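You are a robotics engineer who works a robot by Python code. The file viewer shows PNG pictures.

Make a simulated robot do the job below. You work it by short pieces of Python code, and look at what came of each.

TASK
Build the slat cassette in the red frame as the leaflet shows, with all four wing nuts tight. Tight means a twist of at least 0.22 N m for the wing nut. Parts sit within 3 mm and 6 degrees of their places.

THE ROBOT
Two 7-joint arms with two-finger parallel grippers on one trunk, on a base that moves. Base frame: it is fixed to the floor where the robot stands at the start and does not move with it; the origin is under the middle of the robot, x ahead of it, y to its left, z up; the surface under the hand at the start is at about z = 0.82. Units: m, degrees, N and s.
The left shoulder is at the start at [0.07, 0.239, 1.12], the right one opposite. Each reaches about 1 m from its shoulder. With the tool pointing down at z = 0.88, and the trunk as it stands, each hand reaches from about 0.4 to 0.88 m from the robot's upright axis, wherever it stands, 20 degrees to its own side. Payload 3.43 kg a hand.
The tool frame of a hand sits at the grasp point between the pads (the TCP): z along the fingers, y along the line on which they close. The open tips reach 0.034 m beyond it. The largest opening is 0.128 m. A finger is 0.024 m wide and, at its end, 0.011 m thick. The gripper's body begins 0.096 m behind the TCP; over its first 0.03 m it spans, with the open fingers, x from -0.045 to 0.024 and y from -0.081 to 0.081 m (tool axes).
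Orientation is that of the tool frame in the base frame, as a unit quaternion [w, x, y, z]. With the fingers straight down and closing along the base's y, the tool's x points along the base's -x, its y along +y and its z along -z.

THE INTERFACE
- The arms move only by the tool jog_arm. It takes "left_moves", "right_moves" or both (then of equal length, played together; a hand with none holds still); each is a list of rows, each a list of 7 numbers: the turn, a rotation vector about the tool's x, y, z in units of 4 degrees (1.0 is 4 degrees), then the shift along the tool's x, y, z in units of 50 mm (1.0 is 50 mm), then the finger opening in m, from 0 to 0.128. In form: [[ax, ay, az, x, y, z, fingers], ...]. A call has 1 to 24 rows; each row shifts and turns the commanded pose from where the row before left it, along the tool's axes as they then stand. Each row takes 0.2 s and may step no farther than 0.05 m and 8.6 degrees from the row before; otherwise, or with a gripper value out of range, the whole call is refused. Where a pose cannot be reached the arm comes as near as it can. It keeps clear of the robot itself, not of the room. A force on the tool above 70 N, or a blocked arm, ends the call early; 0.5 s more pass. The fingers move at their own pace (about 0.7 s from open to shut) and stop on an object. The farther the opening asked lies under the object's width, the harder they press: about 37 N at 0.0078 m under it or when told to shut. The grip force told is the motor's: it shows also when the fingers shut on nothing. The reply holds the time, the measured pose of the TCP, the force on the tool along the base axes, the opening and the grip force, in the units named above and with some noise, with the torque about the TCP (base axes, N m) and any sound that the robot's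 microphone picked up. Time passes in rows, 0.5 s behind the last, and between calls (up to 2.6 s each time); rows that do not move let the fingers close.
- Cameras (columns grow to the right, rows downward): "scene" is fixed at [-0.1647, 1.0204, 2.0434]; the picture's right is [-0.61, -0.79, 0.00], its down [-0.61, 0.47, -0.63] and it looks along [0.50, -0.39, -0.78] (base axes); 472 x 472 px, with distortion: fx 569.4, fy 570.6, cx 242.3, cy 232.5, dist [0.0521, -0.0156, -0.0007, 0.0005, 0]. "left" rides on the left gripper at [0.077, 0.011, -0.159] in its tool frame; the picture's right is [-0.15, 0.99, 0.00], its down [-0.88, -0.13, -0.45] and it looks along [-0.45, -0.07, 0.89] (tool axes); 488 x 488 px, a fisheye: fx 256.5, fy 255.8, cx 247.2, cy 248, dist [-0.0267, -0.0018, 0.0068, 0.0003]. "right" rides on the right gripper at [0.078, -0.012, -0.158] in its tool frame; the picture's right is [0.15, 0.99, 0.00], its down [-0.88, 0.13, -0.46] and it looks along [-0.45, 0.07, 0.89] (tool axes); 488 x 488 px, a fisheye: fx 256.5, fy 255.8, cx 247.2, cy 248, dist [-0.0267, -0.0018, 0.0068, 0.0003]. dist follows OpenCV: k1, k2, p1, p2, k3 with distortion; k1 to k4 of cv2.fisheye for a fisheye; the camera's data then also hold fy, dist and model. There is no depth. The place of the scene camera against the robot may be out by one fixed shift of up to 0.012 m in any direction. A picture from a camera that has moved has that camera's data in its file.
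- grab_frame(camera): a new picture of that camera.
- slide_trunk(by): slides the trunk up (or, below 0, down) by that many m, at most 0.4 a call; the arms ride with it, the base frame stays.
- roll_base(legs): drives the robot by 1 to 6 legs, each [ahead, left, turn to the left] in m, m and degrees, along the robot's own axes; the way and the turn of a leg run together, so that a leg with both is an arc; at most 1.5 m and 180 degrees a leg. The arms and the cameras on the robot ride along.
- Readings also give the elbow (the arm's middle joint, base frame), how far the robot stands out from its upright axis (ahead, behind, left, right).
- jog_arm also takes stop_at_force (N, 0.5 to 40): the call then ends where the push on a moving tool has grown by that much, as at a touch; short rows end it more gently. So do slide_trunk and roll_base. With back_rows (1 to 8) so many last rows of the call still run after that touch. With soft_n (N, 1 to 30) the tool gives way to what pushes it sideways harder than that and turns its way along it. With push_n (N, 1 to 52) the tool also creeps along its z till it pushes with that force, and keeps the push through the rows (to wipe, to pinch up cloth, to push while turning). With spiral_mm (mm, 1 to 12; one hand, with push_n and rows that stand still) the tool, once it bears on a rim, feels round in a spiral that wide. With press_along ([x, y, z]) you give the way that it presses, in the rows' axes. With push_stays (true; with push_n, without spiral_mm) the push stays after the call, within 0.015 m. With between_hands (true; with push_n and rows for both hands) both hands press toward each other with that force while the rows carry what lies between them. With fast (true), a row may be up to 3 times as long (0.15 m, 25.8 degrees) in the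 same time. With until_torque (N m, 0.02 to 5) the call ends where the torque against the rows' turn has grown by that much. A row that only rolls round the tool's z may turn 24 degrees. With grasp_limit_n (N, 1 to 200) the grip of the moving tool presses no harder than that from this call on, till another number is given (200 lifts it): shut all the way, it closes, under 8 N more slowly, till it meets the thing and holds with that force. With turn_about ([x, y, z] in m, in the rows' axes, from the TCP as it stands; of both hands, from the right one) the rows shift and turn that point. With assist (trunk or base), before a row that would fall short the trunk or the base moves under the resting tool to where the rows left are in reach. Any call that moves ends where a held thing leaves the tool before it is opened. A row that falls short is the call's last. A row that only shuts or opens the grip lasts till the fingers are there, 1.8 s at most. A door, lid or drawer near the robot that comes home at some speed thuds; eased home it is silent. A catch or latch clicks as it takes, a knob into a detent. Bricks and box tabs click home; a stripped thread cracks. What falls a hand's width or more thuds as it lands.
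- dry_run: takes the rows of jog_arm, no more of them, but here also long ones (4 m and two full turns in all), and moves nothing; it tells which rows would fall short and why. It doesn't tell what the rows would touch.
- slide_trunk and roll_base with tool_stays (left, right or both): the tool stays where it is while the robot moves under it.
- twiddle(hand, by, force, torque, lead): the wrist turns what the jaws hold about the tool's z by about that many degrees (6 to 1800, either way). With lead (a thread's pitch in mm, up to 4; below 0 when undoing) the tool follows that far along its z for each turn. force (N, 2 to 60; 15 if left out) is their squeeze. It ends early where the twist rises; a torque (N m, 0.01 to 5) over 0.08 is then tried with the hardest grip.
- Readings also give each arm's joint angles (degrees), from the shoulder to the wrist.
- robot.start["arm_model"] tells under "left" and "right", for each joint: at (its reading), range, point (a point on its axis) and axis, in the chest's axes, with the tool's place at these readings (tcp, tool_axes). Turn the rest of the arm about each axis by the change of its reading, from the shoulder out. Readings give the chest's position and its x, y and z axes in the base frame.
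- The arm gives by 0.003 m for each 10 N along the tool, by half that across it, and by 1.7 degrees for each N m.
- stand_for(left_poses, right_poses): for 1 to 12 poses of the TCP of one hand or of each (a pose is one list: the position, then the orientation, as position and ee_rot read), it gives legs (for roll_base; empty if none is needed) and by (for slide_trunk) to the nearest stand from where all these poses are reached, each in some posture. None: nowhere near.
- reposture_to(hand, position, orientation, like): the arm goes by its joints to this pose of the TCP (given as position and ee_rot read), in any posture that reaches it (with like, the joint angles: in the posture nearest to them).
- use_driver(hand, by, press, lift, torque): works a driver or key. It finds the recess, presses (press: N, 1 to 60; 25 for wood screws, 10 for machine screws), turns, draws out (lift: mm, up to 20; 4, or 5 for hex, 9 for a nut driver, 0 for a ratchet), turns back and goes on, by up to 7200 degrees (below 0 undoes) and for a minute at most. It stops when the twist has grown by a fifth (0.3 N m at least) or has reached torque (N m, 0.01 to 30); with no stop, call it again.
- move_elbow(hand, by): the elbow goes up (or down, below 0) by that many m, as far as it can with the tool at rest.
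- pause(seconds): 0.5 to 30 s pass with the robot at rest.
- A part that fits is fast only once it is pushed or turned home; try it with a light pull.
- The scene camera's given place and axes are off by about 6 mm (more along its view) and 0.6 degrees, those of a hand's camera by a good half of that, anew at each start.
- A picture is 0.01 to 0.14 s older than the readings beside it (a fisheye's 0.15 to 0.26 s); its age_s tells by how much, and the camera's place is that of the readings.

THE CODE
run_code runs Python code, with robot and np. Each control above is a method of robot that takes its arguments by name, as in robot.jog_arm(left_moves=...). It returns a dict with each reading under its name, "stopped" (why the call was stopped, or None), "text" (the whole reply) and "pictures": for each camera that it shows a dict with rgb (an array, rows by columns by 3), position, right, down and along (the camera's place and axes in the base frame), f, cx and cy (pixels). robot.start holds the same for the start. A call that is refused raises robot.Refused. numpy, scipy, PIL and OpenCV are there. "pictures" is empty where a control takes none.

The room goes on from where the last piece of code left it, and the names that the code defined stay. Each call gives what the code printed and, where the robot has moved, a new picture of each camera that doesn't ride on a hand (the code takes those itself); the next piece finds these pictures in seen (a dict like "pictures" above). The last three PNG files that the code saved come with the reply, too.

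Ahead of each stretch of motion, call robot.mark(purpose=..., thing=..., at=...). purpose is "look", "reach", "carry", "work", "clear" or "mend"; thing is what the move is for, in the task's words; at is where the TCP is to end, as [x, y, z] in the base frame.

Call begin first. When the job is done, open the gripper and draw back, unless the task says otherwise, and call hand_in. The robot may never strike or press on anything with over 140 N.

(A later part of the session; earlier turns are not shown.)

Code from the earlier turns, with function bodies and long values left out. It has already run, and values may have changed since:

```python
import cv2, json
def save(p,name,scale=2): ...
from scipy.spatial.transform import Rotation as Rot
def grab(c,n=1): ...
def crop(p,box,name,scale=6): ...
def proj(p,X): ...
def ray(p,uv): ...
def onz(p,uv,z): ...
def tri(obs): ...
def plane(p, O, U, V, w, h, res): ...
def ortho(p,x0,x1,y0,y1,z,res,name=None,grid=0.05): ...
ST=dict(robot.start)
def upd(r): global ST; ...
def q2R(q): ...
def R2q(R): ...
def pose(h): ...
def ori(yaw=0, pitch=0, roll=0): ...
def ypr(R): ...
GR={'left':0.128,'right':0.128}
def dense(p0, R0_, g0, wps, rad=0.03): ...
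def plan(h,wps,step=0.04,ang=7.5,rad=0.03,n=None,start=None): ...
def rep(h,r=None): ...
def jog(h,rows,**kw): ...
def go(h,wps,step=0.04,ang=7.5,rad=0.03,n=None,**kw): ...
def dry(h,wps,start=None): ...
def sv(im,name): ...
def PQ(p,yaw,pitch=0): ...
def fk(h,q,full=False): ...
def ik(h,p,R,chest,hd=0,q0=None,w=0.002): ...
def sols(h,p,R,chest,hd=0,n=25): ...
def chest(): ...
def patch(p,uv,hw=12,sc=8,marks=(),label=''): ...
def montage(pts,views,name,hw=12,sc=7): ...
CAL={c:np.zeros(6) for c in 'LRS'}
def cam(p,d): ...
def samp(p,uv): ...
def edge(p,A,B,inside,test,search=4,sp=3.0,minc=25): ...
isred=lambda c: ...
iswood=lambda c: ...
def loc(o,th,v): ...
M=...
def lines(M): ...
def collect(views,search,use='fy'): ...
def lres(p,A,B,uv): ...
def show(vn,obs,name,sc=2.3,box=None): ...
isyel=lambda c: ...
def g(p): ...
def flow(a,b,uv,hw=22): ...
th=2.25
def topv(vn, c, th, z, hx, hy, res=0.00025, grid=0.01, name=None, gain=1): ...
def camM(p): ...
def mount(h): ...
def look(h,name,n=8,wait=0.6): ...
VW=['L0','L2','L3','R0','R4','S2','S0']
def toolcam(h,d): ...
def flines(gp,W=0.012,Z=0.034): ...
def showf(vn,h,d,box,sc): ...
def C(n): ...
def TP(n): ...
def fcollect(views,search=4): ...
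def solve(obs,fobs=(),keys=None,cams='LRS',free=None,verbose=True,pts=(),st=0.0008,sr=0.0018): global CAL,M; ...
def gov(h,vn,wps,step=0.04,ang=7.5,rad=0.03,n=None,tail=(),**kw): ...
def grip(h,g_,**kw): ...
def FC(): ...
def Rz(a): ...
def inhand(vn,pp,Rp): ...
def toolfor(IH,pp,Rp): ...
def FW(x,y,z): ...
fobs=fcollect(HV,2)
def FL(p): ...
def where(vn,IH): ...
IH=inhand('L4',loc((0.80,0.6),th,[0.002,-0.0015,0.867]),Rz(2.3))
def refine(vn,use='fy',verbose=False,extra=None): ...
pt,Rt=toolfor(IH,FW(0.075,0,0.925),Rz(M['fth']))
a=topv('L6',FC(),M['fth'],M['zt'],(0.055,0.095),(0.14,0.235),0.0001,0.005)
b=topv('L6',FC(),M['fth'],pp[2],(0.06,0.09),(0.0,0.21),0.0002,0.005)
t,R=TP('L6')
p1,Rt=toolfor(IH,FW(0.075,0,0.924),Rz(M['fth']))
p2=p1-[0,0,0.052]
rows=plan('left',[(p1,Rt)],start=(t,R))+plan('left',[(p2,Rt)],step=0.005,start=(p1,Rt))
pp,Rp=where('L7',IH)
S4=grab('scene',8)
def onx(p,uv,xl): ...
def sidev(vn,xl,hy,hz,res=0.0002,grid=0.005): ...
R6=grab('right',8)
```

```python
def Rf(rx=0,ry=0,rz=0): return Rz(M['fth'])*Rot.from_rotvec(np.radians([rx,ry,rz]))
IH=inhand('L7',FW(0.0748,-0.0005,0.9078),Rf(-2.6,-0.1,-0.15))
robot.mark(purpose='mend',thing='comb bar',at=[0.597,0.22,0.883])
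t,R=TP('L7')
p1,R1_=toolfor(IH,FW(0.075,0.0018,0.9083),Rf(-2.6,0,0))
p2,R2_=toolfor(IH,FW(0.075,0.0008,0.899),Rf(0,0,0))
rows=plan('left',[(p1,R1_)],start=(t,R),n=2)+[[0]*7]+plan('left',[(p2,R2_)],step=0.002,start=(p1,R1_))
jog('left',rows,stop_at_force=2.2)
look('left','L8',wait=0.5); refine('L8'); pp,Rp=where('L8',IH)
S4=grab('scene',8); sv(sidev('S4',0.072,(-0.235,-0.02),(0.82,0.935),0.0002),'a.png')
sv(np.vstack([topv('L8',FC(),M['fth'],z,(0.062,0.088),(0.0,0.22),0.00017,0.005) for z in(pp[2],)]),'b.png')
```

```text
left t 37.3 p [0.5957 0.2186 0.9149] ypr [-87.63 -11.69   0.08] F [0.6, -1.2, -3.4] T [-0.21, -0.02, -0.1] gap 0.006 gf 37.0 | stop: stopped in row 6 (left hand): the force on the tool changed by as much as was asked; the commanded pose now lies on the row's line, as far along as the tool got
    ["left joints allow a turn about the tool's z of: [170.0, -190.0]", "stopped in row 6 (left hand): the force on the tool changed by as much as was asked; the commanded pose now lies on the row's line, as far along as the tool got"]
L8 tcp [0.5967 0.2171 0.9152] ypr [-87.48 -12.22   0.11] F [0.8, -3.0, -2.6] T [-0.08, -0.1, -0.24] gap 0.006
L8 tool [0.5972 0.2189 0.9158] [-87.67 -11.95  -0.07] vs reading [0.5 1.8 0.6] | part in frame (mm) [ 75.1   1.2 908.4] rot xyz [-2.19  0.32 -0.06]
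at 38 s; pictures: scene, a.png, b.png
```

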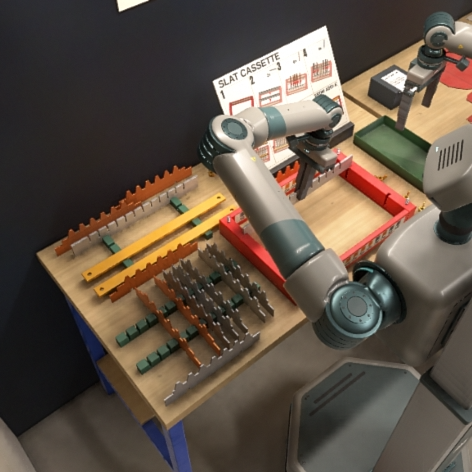

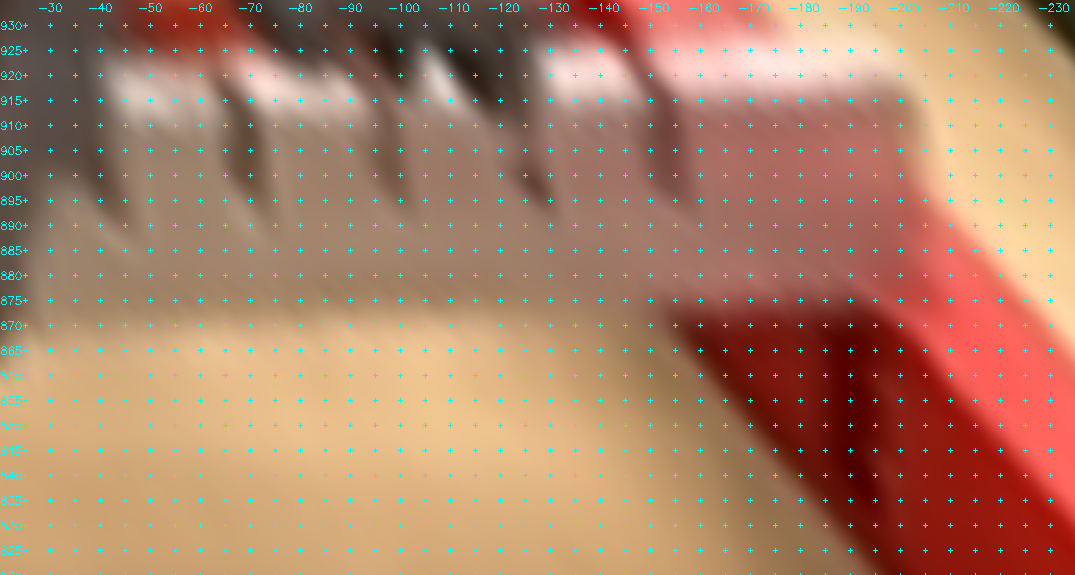

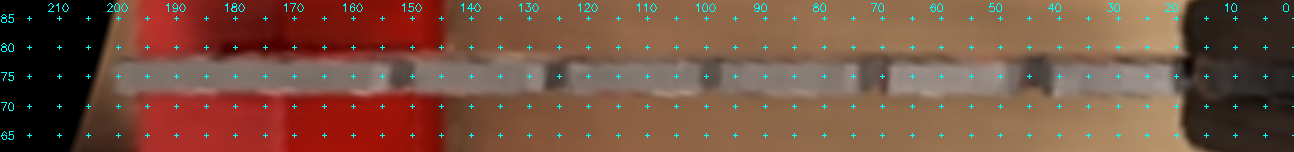

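```python
t,R=TP('L8')
p2,R2_=toolfor(IH,FW(0.0752,0.0003,0.899),Rf(0,0,-0.06))
jog('left',plan('left',[(p2,R2_)],step=0.002,start=(t,R)),stop_at_force=3)
look('left','L9',wait=0.5); refine('L9'); pp,Rp=where('L9',IH)
S4=grab('scene',8); sv(sidev('S4',0.072,(-0.235,-0.02),(0.82,0.935),0.0002),'a.png')
sv(np.vstack([topv('L9',FC(),M['fth'],z,(0.062,0.088),(0.0,0.22),0.00017,0.005) for z in(pp[2],)]),'b.png')
```

```text
left t 39.1 p [0.598  0.2172 0.9144] ypr [-87.56 -12.5   -0.06] F [-0.8, -3.4, -2.9] T [-0.13, -0.08, -0.07] gap 0.006 gf 37.4 | stop: stopped in row 4 (left hand): the force on the tool changed by as much as was asked; the commanded pose now lies on the row's line, as far along as the tool got
    ["left joints allow a turn about the tool's z of: [170.0, -190.0]", "stopped in row 4 (left hand): the force on the tool changed by as much as was asked; the commanded pose now lies on the row's line, as far along as the tool got"]
L9 tcp [0.5977 0.2174 0.9131] ypr [-87.46 -12.99   0.18] F [1.4, -4.1, -4.2] T [-0.42, -0.02, -0.23] gap 0.006
L9 tool [0.5973 0.2186 0.9138] [-87.6  -12.8    0.07] vs reading [-0.4  1.2  0.7] | part in frame (mm) [ 75.2   1.1 906.4] rot xyz [-1.34  0.18 -0.02]
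at 40 s; pictures: scene, a.png, b.png
```

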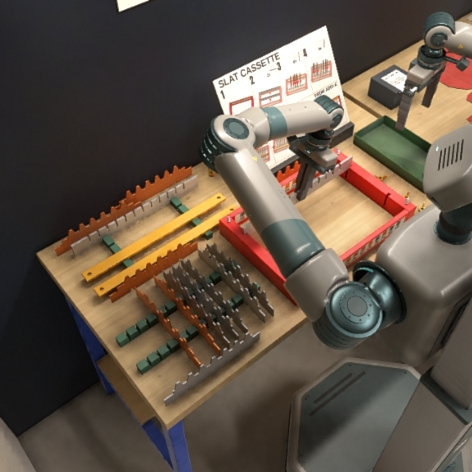

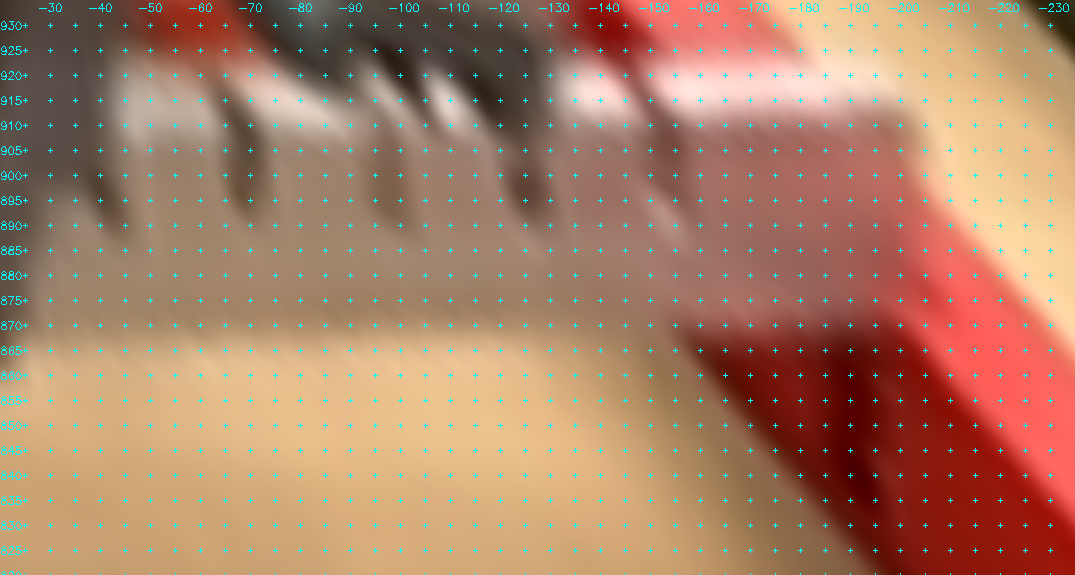

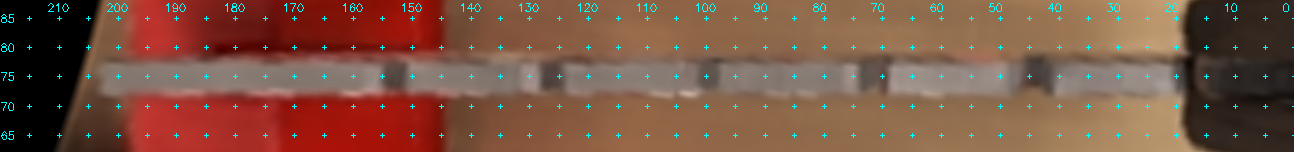

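```python
robot.mark(purpose='carry',thing='comb bar',at=[0.597,0.218,0.883])
t,R=TP('L9')
p1,R1_=toolfor(IH,FW(0.0753,-0.0003,0.901),Rf(0,0,-0.05)); p2=p1-[0,0,0.031]
rows=plan('left',[(p1,R1_)],step=0.003,start=(t,R))+plan('left',[(p2,R1_)],step=0.005,start=(p1,R1_))
jog('left',rows,stop_at_force=9)
look('left','L10',wait=0.5); refine('L10'); pp,Rp=where('L10',IH)
S4=grab('scene',8); sv(sidev('S4',0.072,(-0.235,-0.02),(0.82,0.935),0.0002),'a.png')
sv(np.vstack([topv('L10',FC(),M['fth'],z,(0.062,0.088),(0.0,0.22),0.00017,0.005) for z in(pp[2],)]),'b.png')
```

```text
left t 41.9 p [0.5984 0.2169 0.8789] ypr [-87.5 -14.7   0.4] F [0.1, -3.6, 0.7] T [-0.19, 0.02, -0.05] gap 0.006 gf 37.0 | stop: None
    ["left joints allow a turn about the tool's z of: [170.0, -180.0]"]
L10 tcp [0.5984 0.2169 0.8789] ypr [-87.56 -14.69   0.44] F [0.5, -3.7, 2.0] T [-0.07, 0.01, 0.03] gap 0.006
L10 tool [0.5975 0.2176 0.8801] [-87.57 -14.6    0.37] vs reading [-0.9  0.7  1.2] | part in frame (mm) [ 75.4   0.3 872.8] rot xyz [ 0.46 -0.1  -0.06]
at 42 s; pictures: scene, a.png, b.png
```

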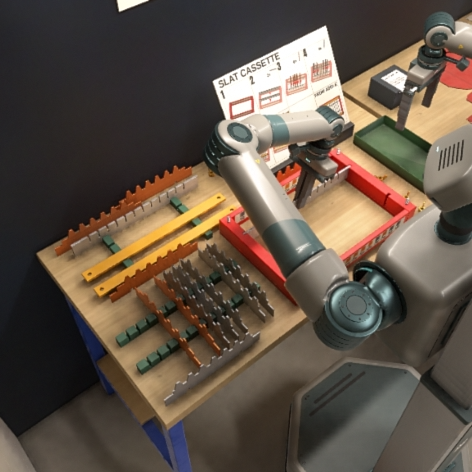

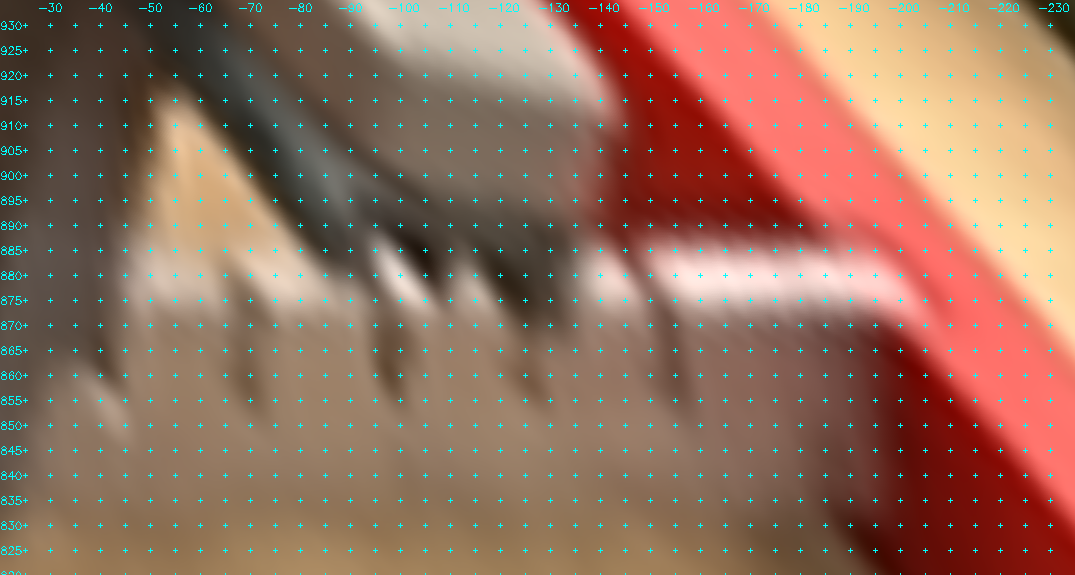

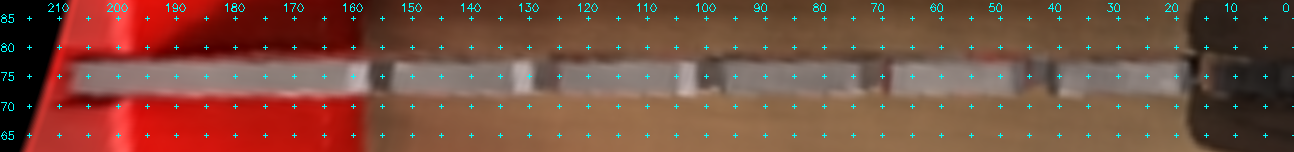

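```python
print('wall foot',onz(C('S0'),[(20,432),(108,380)],0),onz(C('L1'),[(285,212.5),(324,207.5)],0))
print('table rear edge',onz(C('L3'),[(313,15),(352,190)],0.819))
```

```text
wall foot [[0.9113739  1.17347533 0.        ]
 [0.89549402 0.83123006 0.        ]] [[0.91287285 0.96951958 0.        ]
 [0.91084271 1.19101599 0.        ]]
table rear edge [[0.91209317 0.86767634 0.819     ]
 [0.92608509 0.62111959 0.819     ]]
at 42 s; pictures: none, as the robot has not moved
```

```python
def gam(p,g_=0.5):
    q=dict(p);q['rgb']=255*(np.clip(p['rgb'],0,255)/255)**g_;return q
tc=toolcam('left',CAL['L'])
for nm,uv in dict(barR=(418,292),barR2=(443,325),barL=(85,328),barL2=(66,361),carR=(440,297),hR=(443,334),hR2=(477,392),hL=(66,368),hL2=(42,418)).items():
    d=ray(tc,uv)[0]; print(nm,'z=-.096',np.round(tc['position']+d*(-0.096-tc['position'][2])/d[2],3),'x=.024',np.round(tc['position']+d*(0.024-tc['position'][0])/d[0],3))
a=topv(gam(C('L1')),(0.92,1.0),2.3,0,(-0.1,0.1),(-0.2,0.45),0.0006,0.02)
b=topv(gam(C('S0')),(0.92,1.0),2.3,0,(-0.1,0.1),(-0.2,0.45),0.0006,0.02)
c=topv(gam(C('L0')),(0.92,1.0),2.3,0,(-0.1,0.1),(-0.2,0.45),0.0006,0.02)
sv(np.vstack([a,b,c]),'a.png')
sv(np.vstack([topv(gam(C(v),0.45),(0.9,0.6),2.3,0.819,(-0.05,0.06),(-0.3,0.32),0.0005,0.02) for v in ('L2','L3','L4','S0')]),'b.png')
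crop(gam(C('L2'),0.45),(230,0,400,220),'c.png',5)
```

```text
barR z=-.096 [ 0.022  0.064 -0.096] x=.024 [ 0.024  0.062 -0.098]
barR2 z=-.096 [-0.003  0.088 -0.096] x=.024 [ 0.024  0.062 -0.116]
barL z=-.096 [ 0.022 -0.064 -0.096] x=.024 [ 0.024 -0.062 -0.098]
barL2 z=-.096 [-0.003 -0.096 -0.096] x=.024 [ 0.024 -0.061 -0.115]
carR z=-.096 [ 0.016  0.078 -0.096] x=.024 [ 0.024  0.069 -0.104]
hR z=-.096 [-0.01   0.091 -0.096] x=.024 [ 0.024  0.06  -0.119]
hR2 z=-.096 [-0.142  0.206 -0.096] x=.024 [ 0.024  0.059 -0.141]
hL z=-.096 [-0.009 -0.101 -0.096] x=.024 [ 0.024 -0.059 -0.118]
hL2 z=-.096 [-0.127 -0.248 -0.096] x=.024 [ 0.024 -0.059 -0.14 ]
at 42 s; pictures: a.png, b.png, c.png
```

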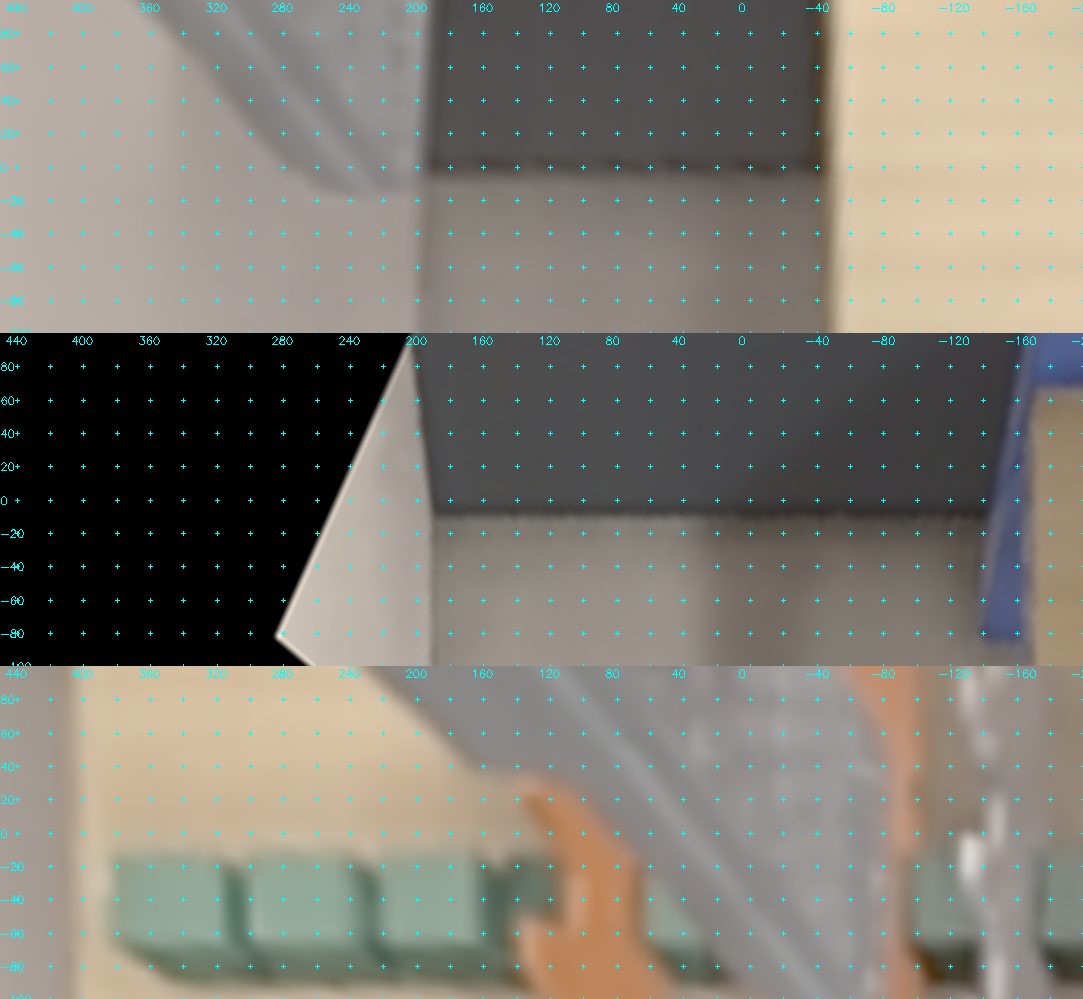

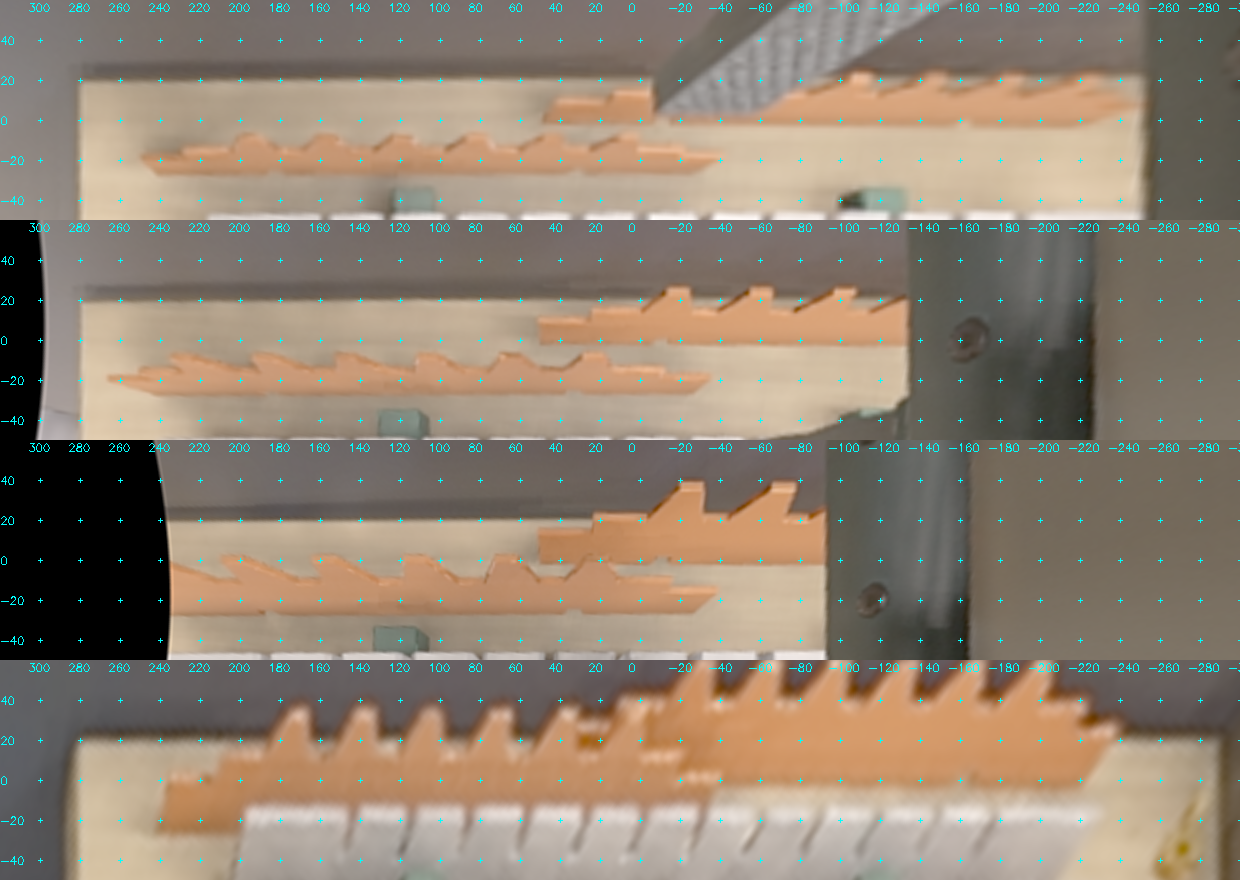

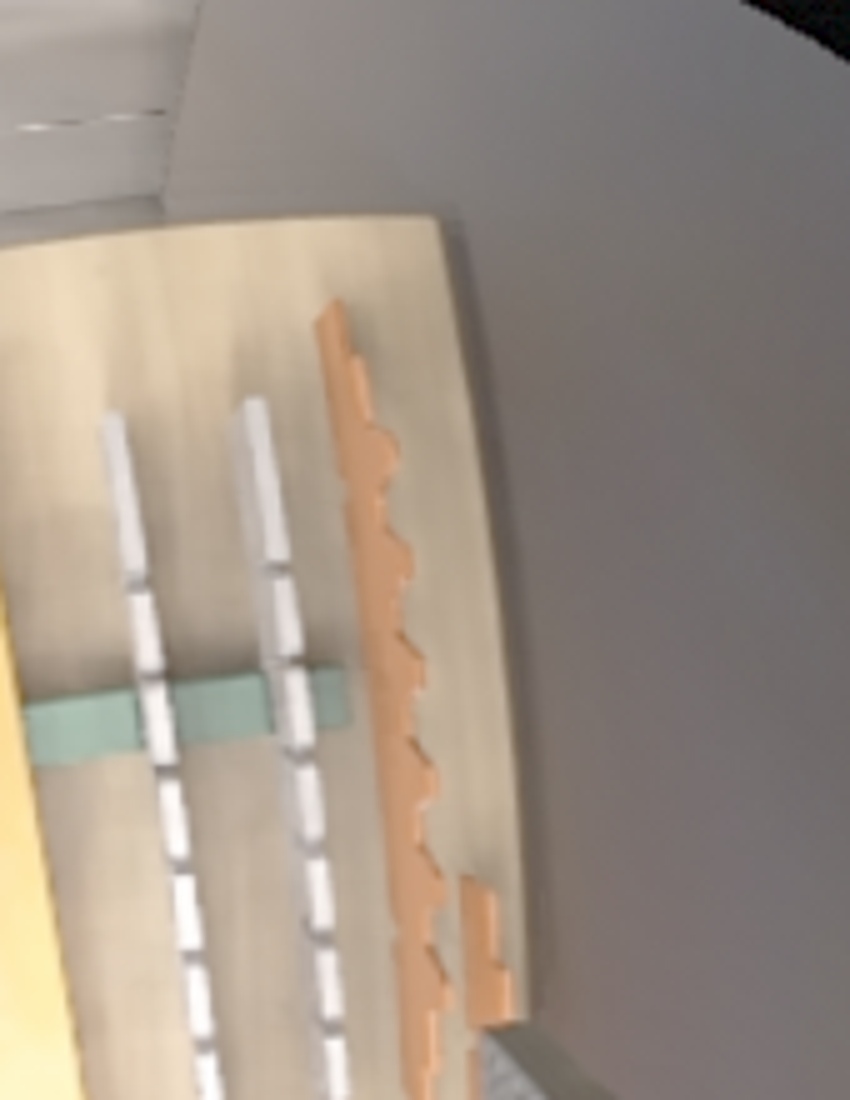

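```python
t,R=TP('L10')
robot.mark(purpose='clear',thing='comb bar',at=[round(float(v),4) for v in t+[0,0,0.05]])
jog('left',[[0,0,0,0,0,0,0.018]]+plan('left',[(t+[0,0,0.05],R,0.018)],step=0.025,start=(t,R)) if not GR.update(left=0.018) else None)
robot.mark(purpose='reach',thing='second comb bar',at=[0.842,0.596,0.873])
rows=plan('left',[([0.62,0.27,0.975],ori(-87.65,-12)),([0.70,0.50,0.985],None),([0.83,0.596,0.97],None),([0.842,0.5963,0.935],None)],step=0.045,rad=0.06,start=(t+[0,0,0.05],R))
jog('left',rows)
look('left','L11',wait=0.6); refine('L11'); t,R=TP('L11'); print(t,ypr(R))
S4=grab('scene',6); crop(S4,(210,130,420,310),'b.png',5)
topv('L11',(0.80,0.6),th,0.867,(0.025,0.085),(-0.1,0.22),0.00025,name='a.png')
```

```text
left t 44.6 p [0.5973 0.2172 0.9276] ypr [-87.44 -14.7    0.25] F [0.0, 0.3, 0.2] T [-0.03, -0.01, 0.04] gap 0.0178 gf 0.1 | stop: None
    ["left joints allow a turn about the tool's z of: [170.0, -190.0]"]
left t 47.8 p [0.84   0.5968 0.9339] ypr [-87.54 -12.34   0.1 ] F [0.0, 0.3, 0.9] T [-0.01, 0.02, 0.01] gap 0.0178 gf 0.0 | stop: None
    ["left joints allow a turn about the tool's z of: [110.0, -230.0]"]
L11 tcp [0.8402 0.5966 0.9342] ypr [-87.52 -12.36   0.16] F [0.3, 0.3, -0.9] T [0.01, -0.02, 0.03] gap 0.0178
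[0.84036617 0.59630942 0.93325141] [-87.47 -12.21   0.12]
at 48 s; pictures: scene, b.png, a.png
```

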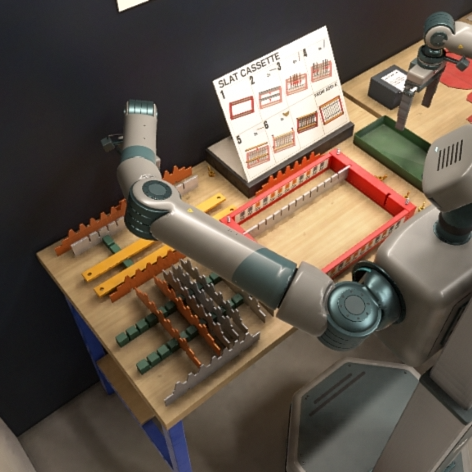

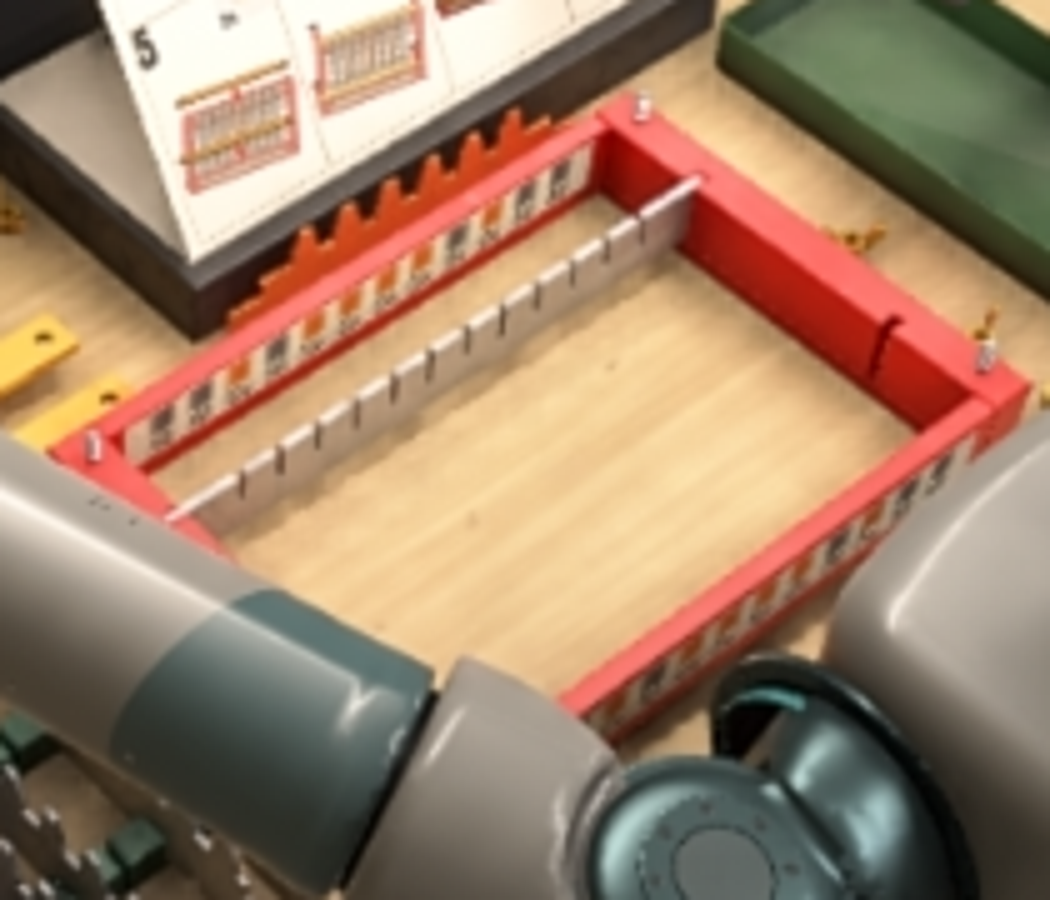

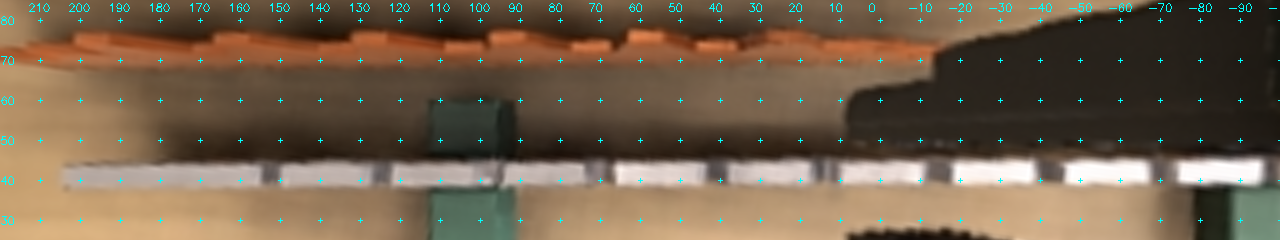

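```python
c2=loc((0.80,0.6),th,[0.0417,-0.001,0.867])
gov('left','L11',[(c2+[0.0002,-0.004,0.035],ori(-87.65,-12),0.014),(c2+[0.0002,-0.004,0.005],None,0.014)],step=0.02,rad=0.01,tail=[0.014,0.0])
look('left','L12'); refine('L12'); t,R=TP('L12'); print(t,ypr(R))
a=topv('L12',(0.80,0.6),th,0.867,(0.03,0.055),(-0.0,0.21),0.00016,0.005,name='a.png'); save(L12,'b.png',1.8)
```

```text
left t 50.6 p [0.8414 0.5976 0.8725] ypr [-87.71 -12.34   0.08] F [0.5, 0.0, -0.4] T [0.18, -0.06, 0.04] gap 0.0056 gf 37.3 | stop: None
    ["left joints allow a turn about the tool's z of: [110.0, -230.0]"]
L12 tcp [0.8414 0.5976 0.8725] ypr [-87.49 -12.42   0.19] F [1.6, -1.8, -0.3] T [0.17, -0.01, 0.0] gap 0.0056
[0.84149276 0.59659286 0.87225018] [-87.53 -12.28   0.06]
at 51 s; pictures: scene, a.png, b.png
```

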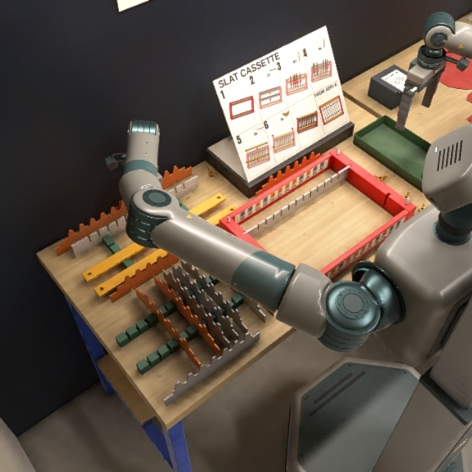

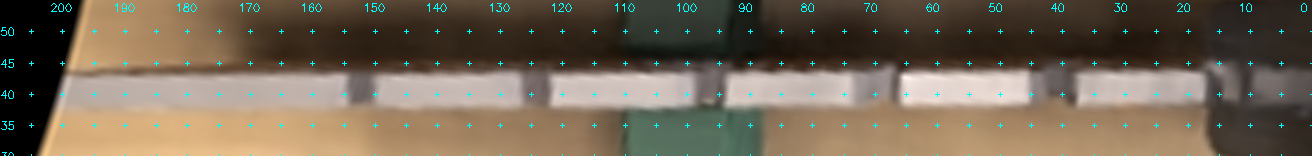

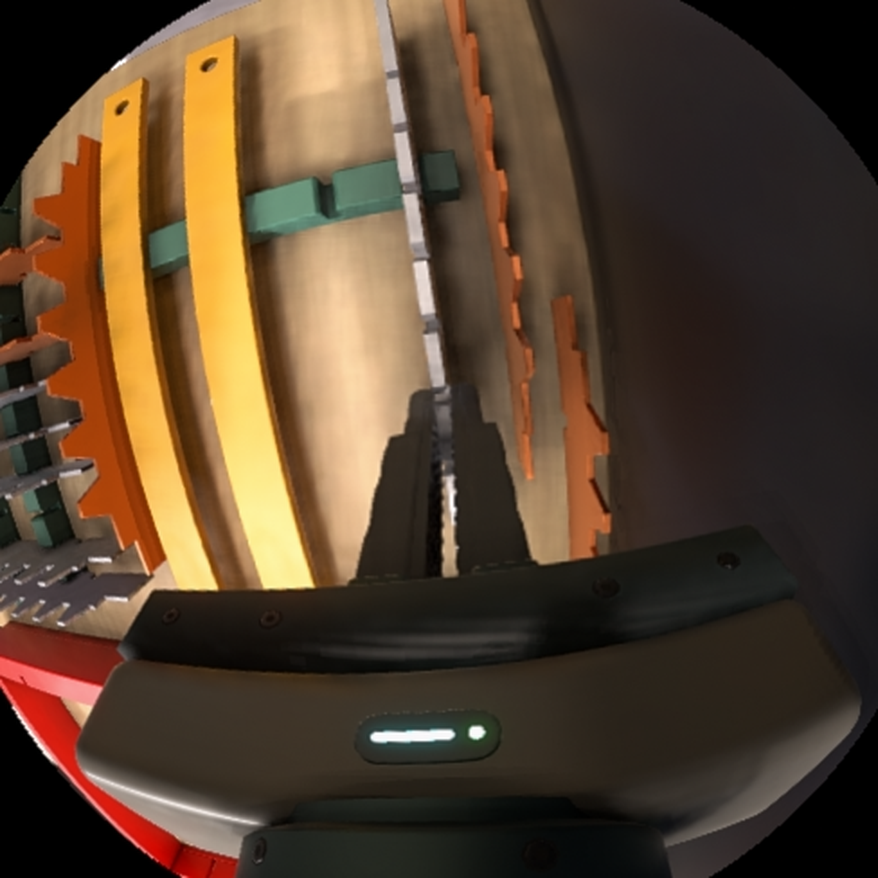

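```python
IH=inhand('L12',loc((0.80,0.6),th,[0.041,-0.0015,0.867]),Rz(2.4)); print(IH[0])
t,R=TP('L12'); pt,Rt=toolfor(IH,FW(-0.075,-0.0008,0.928),Rf(-1.2,0,0)); print(pt,ypr(Rt))
robot.mark(purpose='carry',thing='second comb bar',at=[round(float(v),4) for v in pt-[0,0,0.054]])
rows=plan('left',[(t+[0,0,0.03],R)],step=0.015,start=(t,R))+plan('left',[(t+[-0.005,0,0.11],R),([0.63,0.53,0.99],R),(pt+[0.005,0.012,0.05],Rt),(pt,Rt)],step=0.04,rad=0.06,start=(t+[0,0,0.03],R))
print(len(rows)); jog('left',rows)
look('left','L13',wait=0.8); look('right','R7',wait=0)
VW+=['L11','L12','L13','R7']; obs=collect(VW,3); solve(obs,fobs,verbose=False); obs=collect(VW,2); solve(obs,fobs,verbose=1)
IH=inhand('L12',loc((0.80,0.6),th,[0.041,-0.0015,0.867]),Rz(2.4)); pp,Rp=where('L13',IH)
sv(np.vstack([topv('L12',(0.80,0.6),th,0.867,(0.03,0.055),(-0.0,0.21),0.00016,0.005),topv('L13',FC(),M['fth'],pp[2]-0.002,(-0.088,-0.062),(0.0,0.21),0.00016,0.005)]),'a.png')
save(L13,'b.png',1.8); topv('R7',FC(),M['fth'],M['zt'],(-0.1,-0.05),(-0.235,-0.15),0.0001,0.005,name='c.png')
```

```text
[ 0.00233704 -0.00031957  0.00588159]
[0.44793354 0.21108718 0.93332304] [-87.6  -11.08   0.06]
21
left t 56.0 p [0.4483 0.2123 0.9355] ypr [-87.31 -11.12   0.02] F [-0.7, -0.1, -2.3] T [-0.05, -0.03, 0.0] gap 0.0056 gf 36.8 | stop: None
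    ["left joints allow a turn about the tool's z of: [200.0, -170.0]"]
L13 tcp [0.4484 0.2123 0.9355] ypr [-87.5  -11.21   0.1 ] F [-1.0, -0.3, -3.4] T [-0.03, -0.01, 0.01] gap 0.0056
R7 tcp [ 0.5691 -0.1709  1.0189] ypr [10.1   0.11 -0.03] F [0.0, -0.2, -0.7] T [-0.01, -0.02, -0.04] gap 0.128
fx=0.5223(0.0004) fy=0.2181(0.0004) fth=2.3410(0.0618) zt=0.8767(0.0007) zr=0.8744(0.0008) Ho=0.2241(0.0002) Hi=0.1952(0.0002) Wo=0.1554(0.0002) Wi=0.1403(0.0002) z0=0.8195(0.0007) y1x=0.6874(0.0005) y1y=0.5933(0.0005) y1th=2.2833(0.0708) y2x=0.7470(0.0005) y2y=0.5959(0.0005) y2th=2.3516(0.0673) yz=0.8485(0.0008) yt=0.0027(0.0008) yw=0.0147(0.0001) yl=0.2241(0.0004) yh=0.2140(0.0100) fW=0.0117(0.0001) fZ=0.0340(0.0005) fb=0.0007(0.0001)
L [-0.53 -2.96  1.93] [-0.263  0.23   0.055] sd [0.22 0.34 0.56] [0.07 0.06 0.06]
R [-0.39  0.83 -1.71] [-0.025  0.267  0.067] sd [0.28 0.35 0.54] [0.08 0.07 0.05]
S [ 7.48  3.15 -0.17] [ 0.435  0.077 -0.35 ] sd [3.25 2.74 2.17] [0.1  0.12 0.06]
L0 [-0.28 -0.61 -1.36] [ 0.033 -0.149  0.041] sd [0.67 0.77 0.79] [0.08 0.08 0.06]
L11 [0.48 0.45 0.19] [-0.067  0.032 -0.084] sd [0.53 0.72 0.51] [0.08 0.08 0.07]
L12 [-0.17  0.13  0.01] [-0.064 -0.088 -0.023] sd [0.51 0.62 0.49] [0.08 0.09 0.07]
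L13 [-0.17 -0.98 -0.31] [ 0.07  -0.039  0.017] sd [0.54 0.69 0.5 ] [0.1  0.08 0.07]
L2 [0.26 0.29 1.36] [-0.031  0.083  0.01 ] sd [0.66 0.69 0.76] [0.08 0.1  0.07]
L3 [ 0.71 -0.1  -0.32] [-0.021  0.064 -0.091] sd [0.56 0.63 0.53] [0.08 0.09 0.07]
L4 [-0.6   0.23 -0.6 ] [ 0.044  0.023 -0.096] sd [0.48 0.64 0.47] [0.08 0.09 0.07]
L5 [ 0.8  -1.64  0.14] [ 0.105 -0.077  0.028] sd [0.62 0.74 0.45] [0.1  0.08 0.06]
R0 [ 0.64 -0.28 -0.71] [-0.018 -0.028  0.04 ] sd [0.73 0.64 0.61] [0.08 0.08 0.06]
R4 [-0.58 -0.45  0.19] [0.016 0.    0.001] sd [0.66 0.68 0.59] [0.08 0.07 0.07]
R7 [-0.06  0.27  0.79] [-0.062 -0.004  0.011] sd [0.61 0.65 0.68] [0.09 0.07 0.07]
L13 tool [0.4465 0.2123 0.9364] [-87.54 -11.21   0.09] vs reading [-1.9  0.   0.9] | part in frame (mm) [-76.3   0.6 931. ] rot xyz [-1.08 -0.    0.03]
at 57 s; pictures: scene, a.png, b.png, c.png
```

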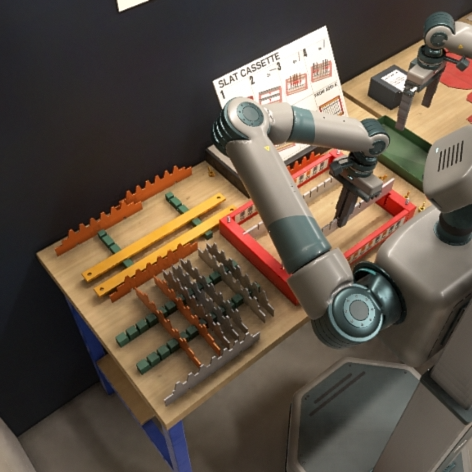

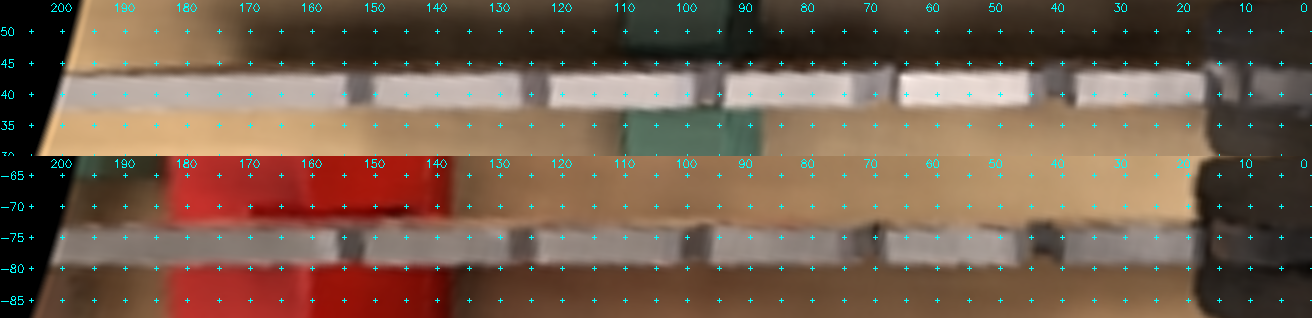

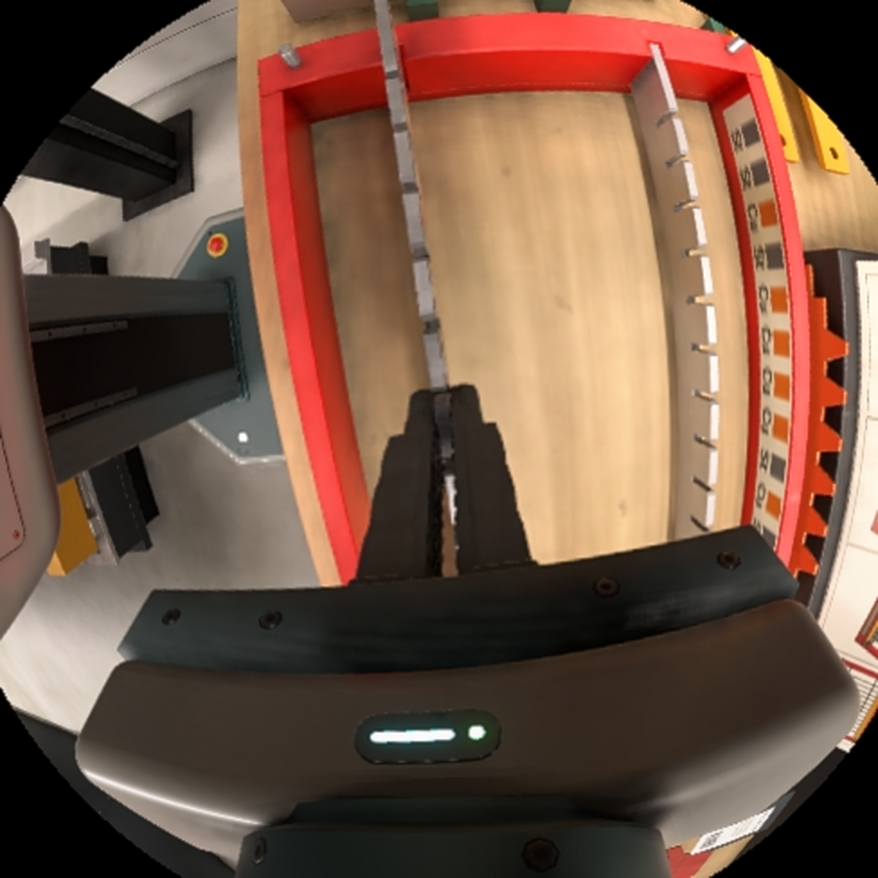

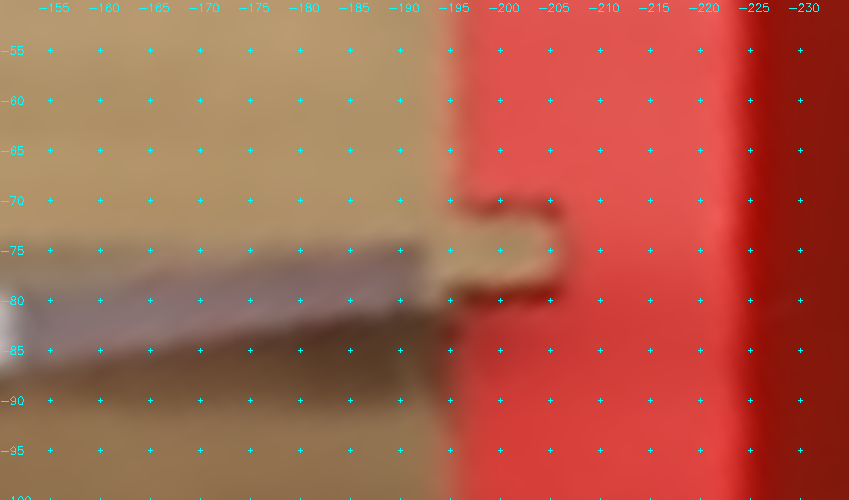

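```python
t,R=TP('L13')
p1,R1_=toolfor(IH,FW(-0.075,-0.0007,0.927),Rf(-1.2,0,0)); p2=p1-[0,0,0.0085]
rows=plan('left',[(p1,R1_)],step=0.003,start=(t,R))+plan('left',[(p2,R1_)],step=0.003,start=(p1,R1_))
r=jog('left',rows,stop_at_force=2.5)
if not r['stopped']:
    p3=p2+loc((0,0),M['fth'],[0,0.0016,0])
    r=jog('left',plan('left',[(p3,R1_)],step=0.0006,start=(p2,R1_)),stop_at_force=1.8)
look('left','L14',wait=0.5); look('right','R8',wait=0); refine('L14'); refine('R8'); pp,Rp=where('L14',IH); print(ST['left_mean force'])
sv(topv('L14',FC(),M['fth'],pp[2]-0.002,(-0.088,-0.062),(0.0,0.21),0.00016,0.005),'a.png'); topv('R8',FC(),M['fth'],M['zt'],(-0.1,-0.05),(-0.235,-0.15),0.0001,0.005,name='c.png')
```

```text
left t 58.7 p [0.4493 0.211  0.9242] ypr [-87.56 -10.63  -0.02] F [-0.1, -0.8, -3.4] T [0.02, 0.01, -0.03] gap 0.0056 gf 36.9 | stop: None
    ["left joints allow a turn about the tool's z of: [200.0, -170.0]"]
left t 59.6 p [0.4489 0.2116 0.9233] ypr [-87.56 -10.63  -0.02] F [0.5, 0.6, -1.9] T [0.01, -0.03, 0.03] gap 0.0056 gf 36.7 | stop: None
    ["left joints allow a turn about the tool's z of: [200.0, -170.0]"]
L14 tcp [0.4489 0.2116 0.9233] ypr [-87.48 -10.7    0.04] F [-0.1, -0.1, -3.0] T [-0.02, 0.02, -0.04] gap 0.0056
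R8 tcp [ 0.5692 -0.1708  1.0189] ypr [10.1   0.11 -0.03] F [-0.6, -1.1, -0.2] T [-0.01, 0.01, -0.01] gap 0.128
L14 tool [0.4481 0.213  0.9246] [-87.55 -10.73   0.02] vs reading [-0.8  1.4  1.3] | part in frame (mm) [-74.6   1.2 919. ] rot xyz [-1.56  0.07  0.04]
[0.06, -0.03, -3.02]
at 60 s; pictures: scene, a.png, c.png
```

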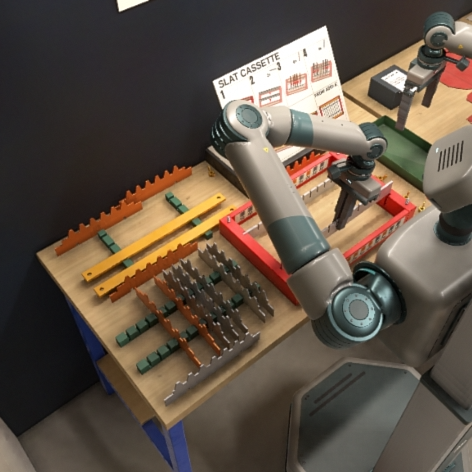

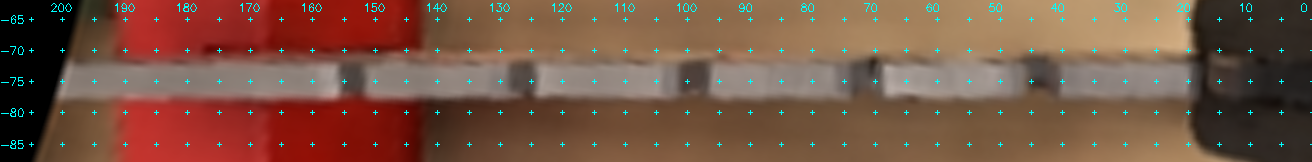

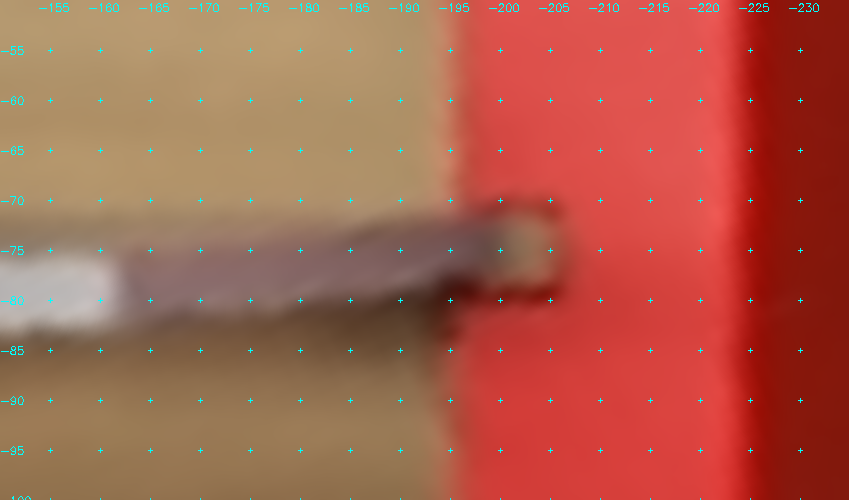

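```python
t,R=TP('L14')
p1,R1_=toolfor(IH,FW(-0.0748,0.0004,0.911),Rf(-0.1,0,0)); p2=p1-[0,0,0.040]
r=jog('left',plan('left',[(p1,R1_)],step=0.002,start=(t,R))+plan('left',[(p1-[0,0,0.004],R1_)],step=0.004,start=(p1,R1_)),stop_at_force=3)
if not r['stopped']:
    r=jog('left',plan('left',[(p2,R1_)],step=0.005,start=(p1-[0,0,0.004],R1_)),stop_at_force=8)
look('left','L15',wait=0.5); look('right','R9',wait=0); refine('L15'); refine('R9'); pp,Rp=where('L15',IH); print(ST['left_mean force'])
sv(topv('L15',FC(),M['fth'],pp[2],(-0.088,-0.062),(0.0,0.22),0.00017,0.005),'a.png'); topv('R9',FC(),M['fth'],0.874,(-0.1,-0.05),(-0.235,-0.1),0.00012,0.005,name='c.png')
```

```text
left t 62.1 p [0.4478 0.2112 0.9159] ypr [-87.57 -12.1   -0.15] F [-1.0, -0.7, -3.0] T [-0.02, -0.02, -0.03] gap 0.0056 gf 36.8 | stop: stopped in row 7 (left hand): the force on the tool changed by as much as was asked; the commanded pose now lies on the row's line, as far along as the tool got
    ["left joints allow a turn about the tool's z of: [200.0, -160.0]", "stopped in row 7 (left hand): the force on the tool changed by as much as was asked; the commanded pose now lies on the row's line, as far along as the tool got"]
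L15 tcp [0.4478 0.2111 0.916 ] ypr [-87.68 -12.26  -0.24] F [-1.5, -0.4, -3.1] T [-0.03, 0.06, -0.03] gap 0.0056
R9 tcp [ 0.5691 -0.1708  1.019 ] ypr [10.11  0.12 -0.03] F [0.7, 0.5, 0.1] T [-0.01, 0.01, -0.03] gap 0.128
L15 tool [0.4481 0.2122 0.917 ] [-87.72 -12.27  -0.25] vs reading [0.3 1.1 1. ] | part in frame (mm) [-74.7   0.5 911.5] rot xyz [-0.02  0.33 -0.08]
[-1.04, -0.13, -2.97]
at 63 s; pictures: scene, a.png, c.png
```

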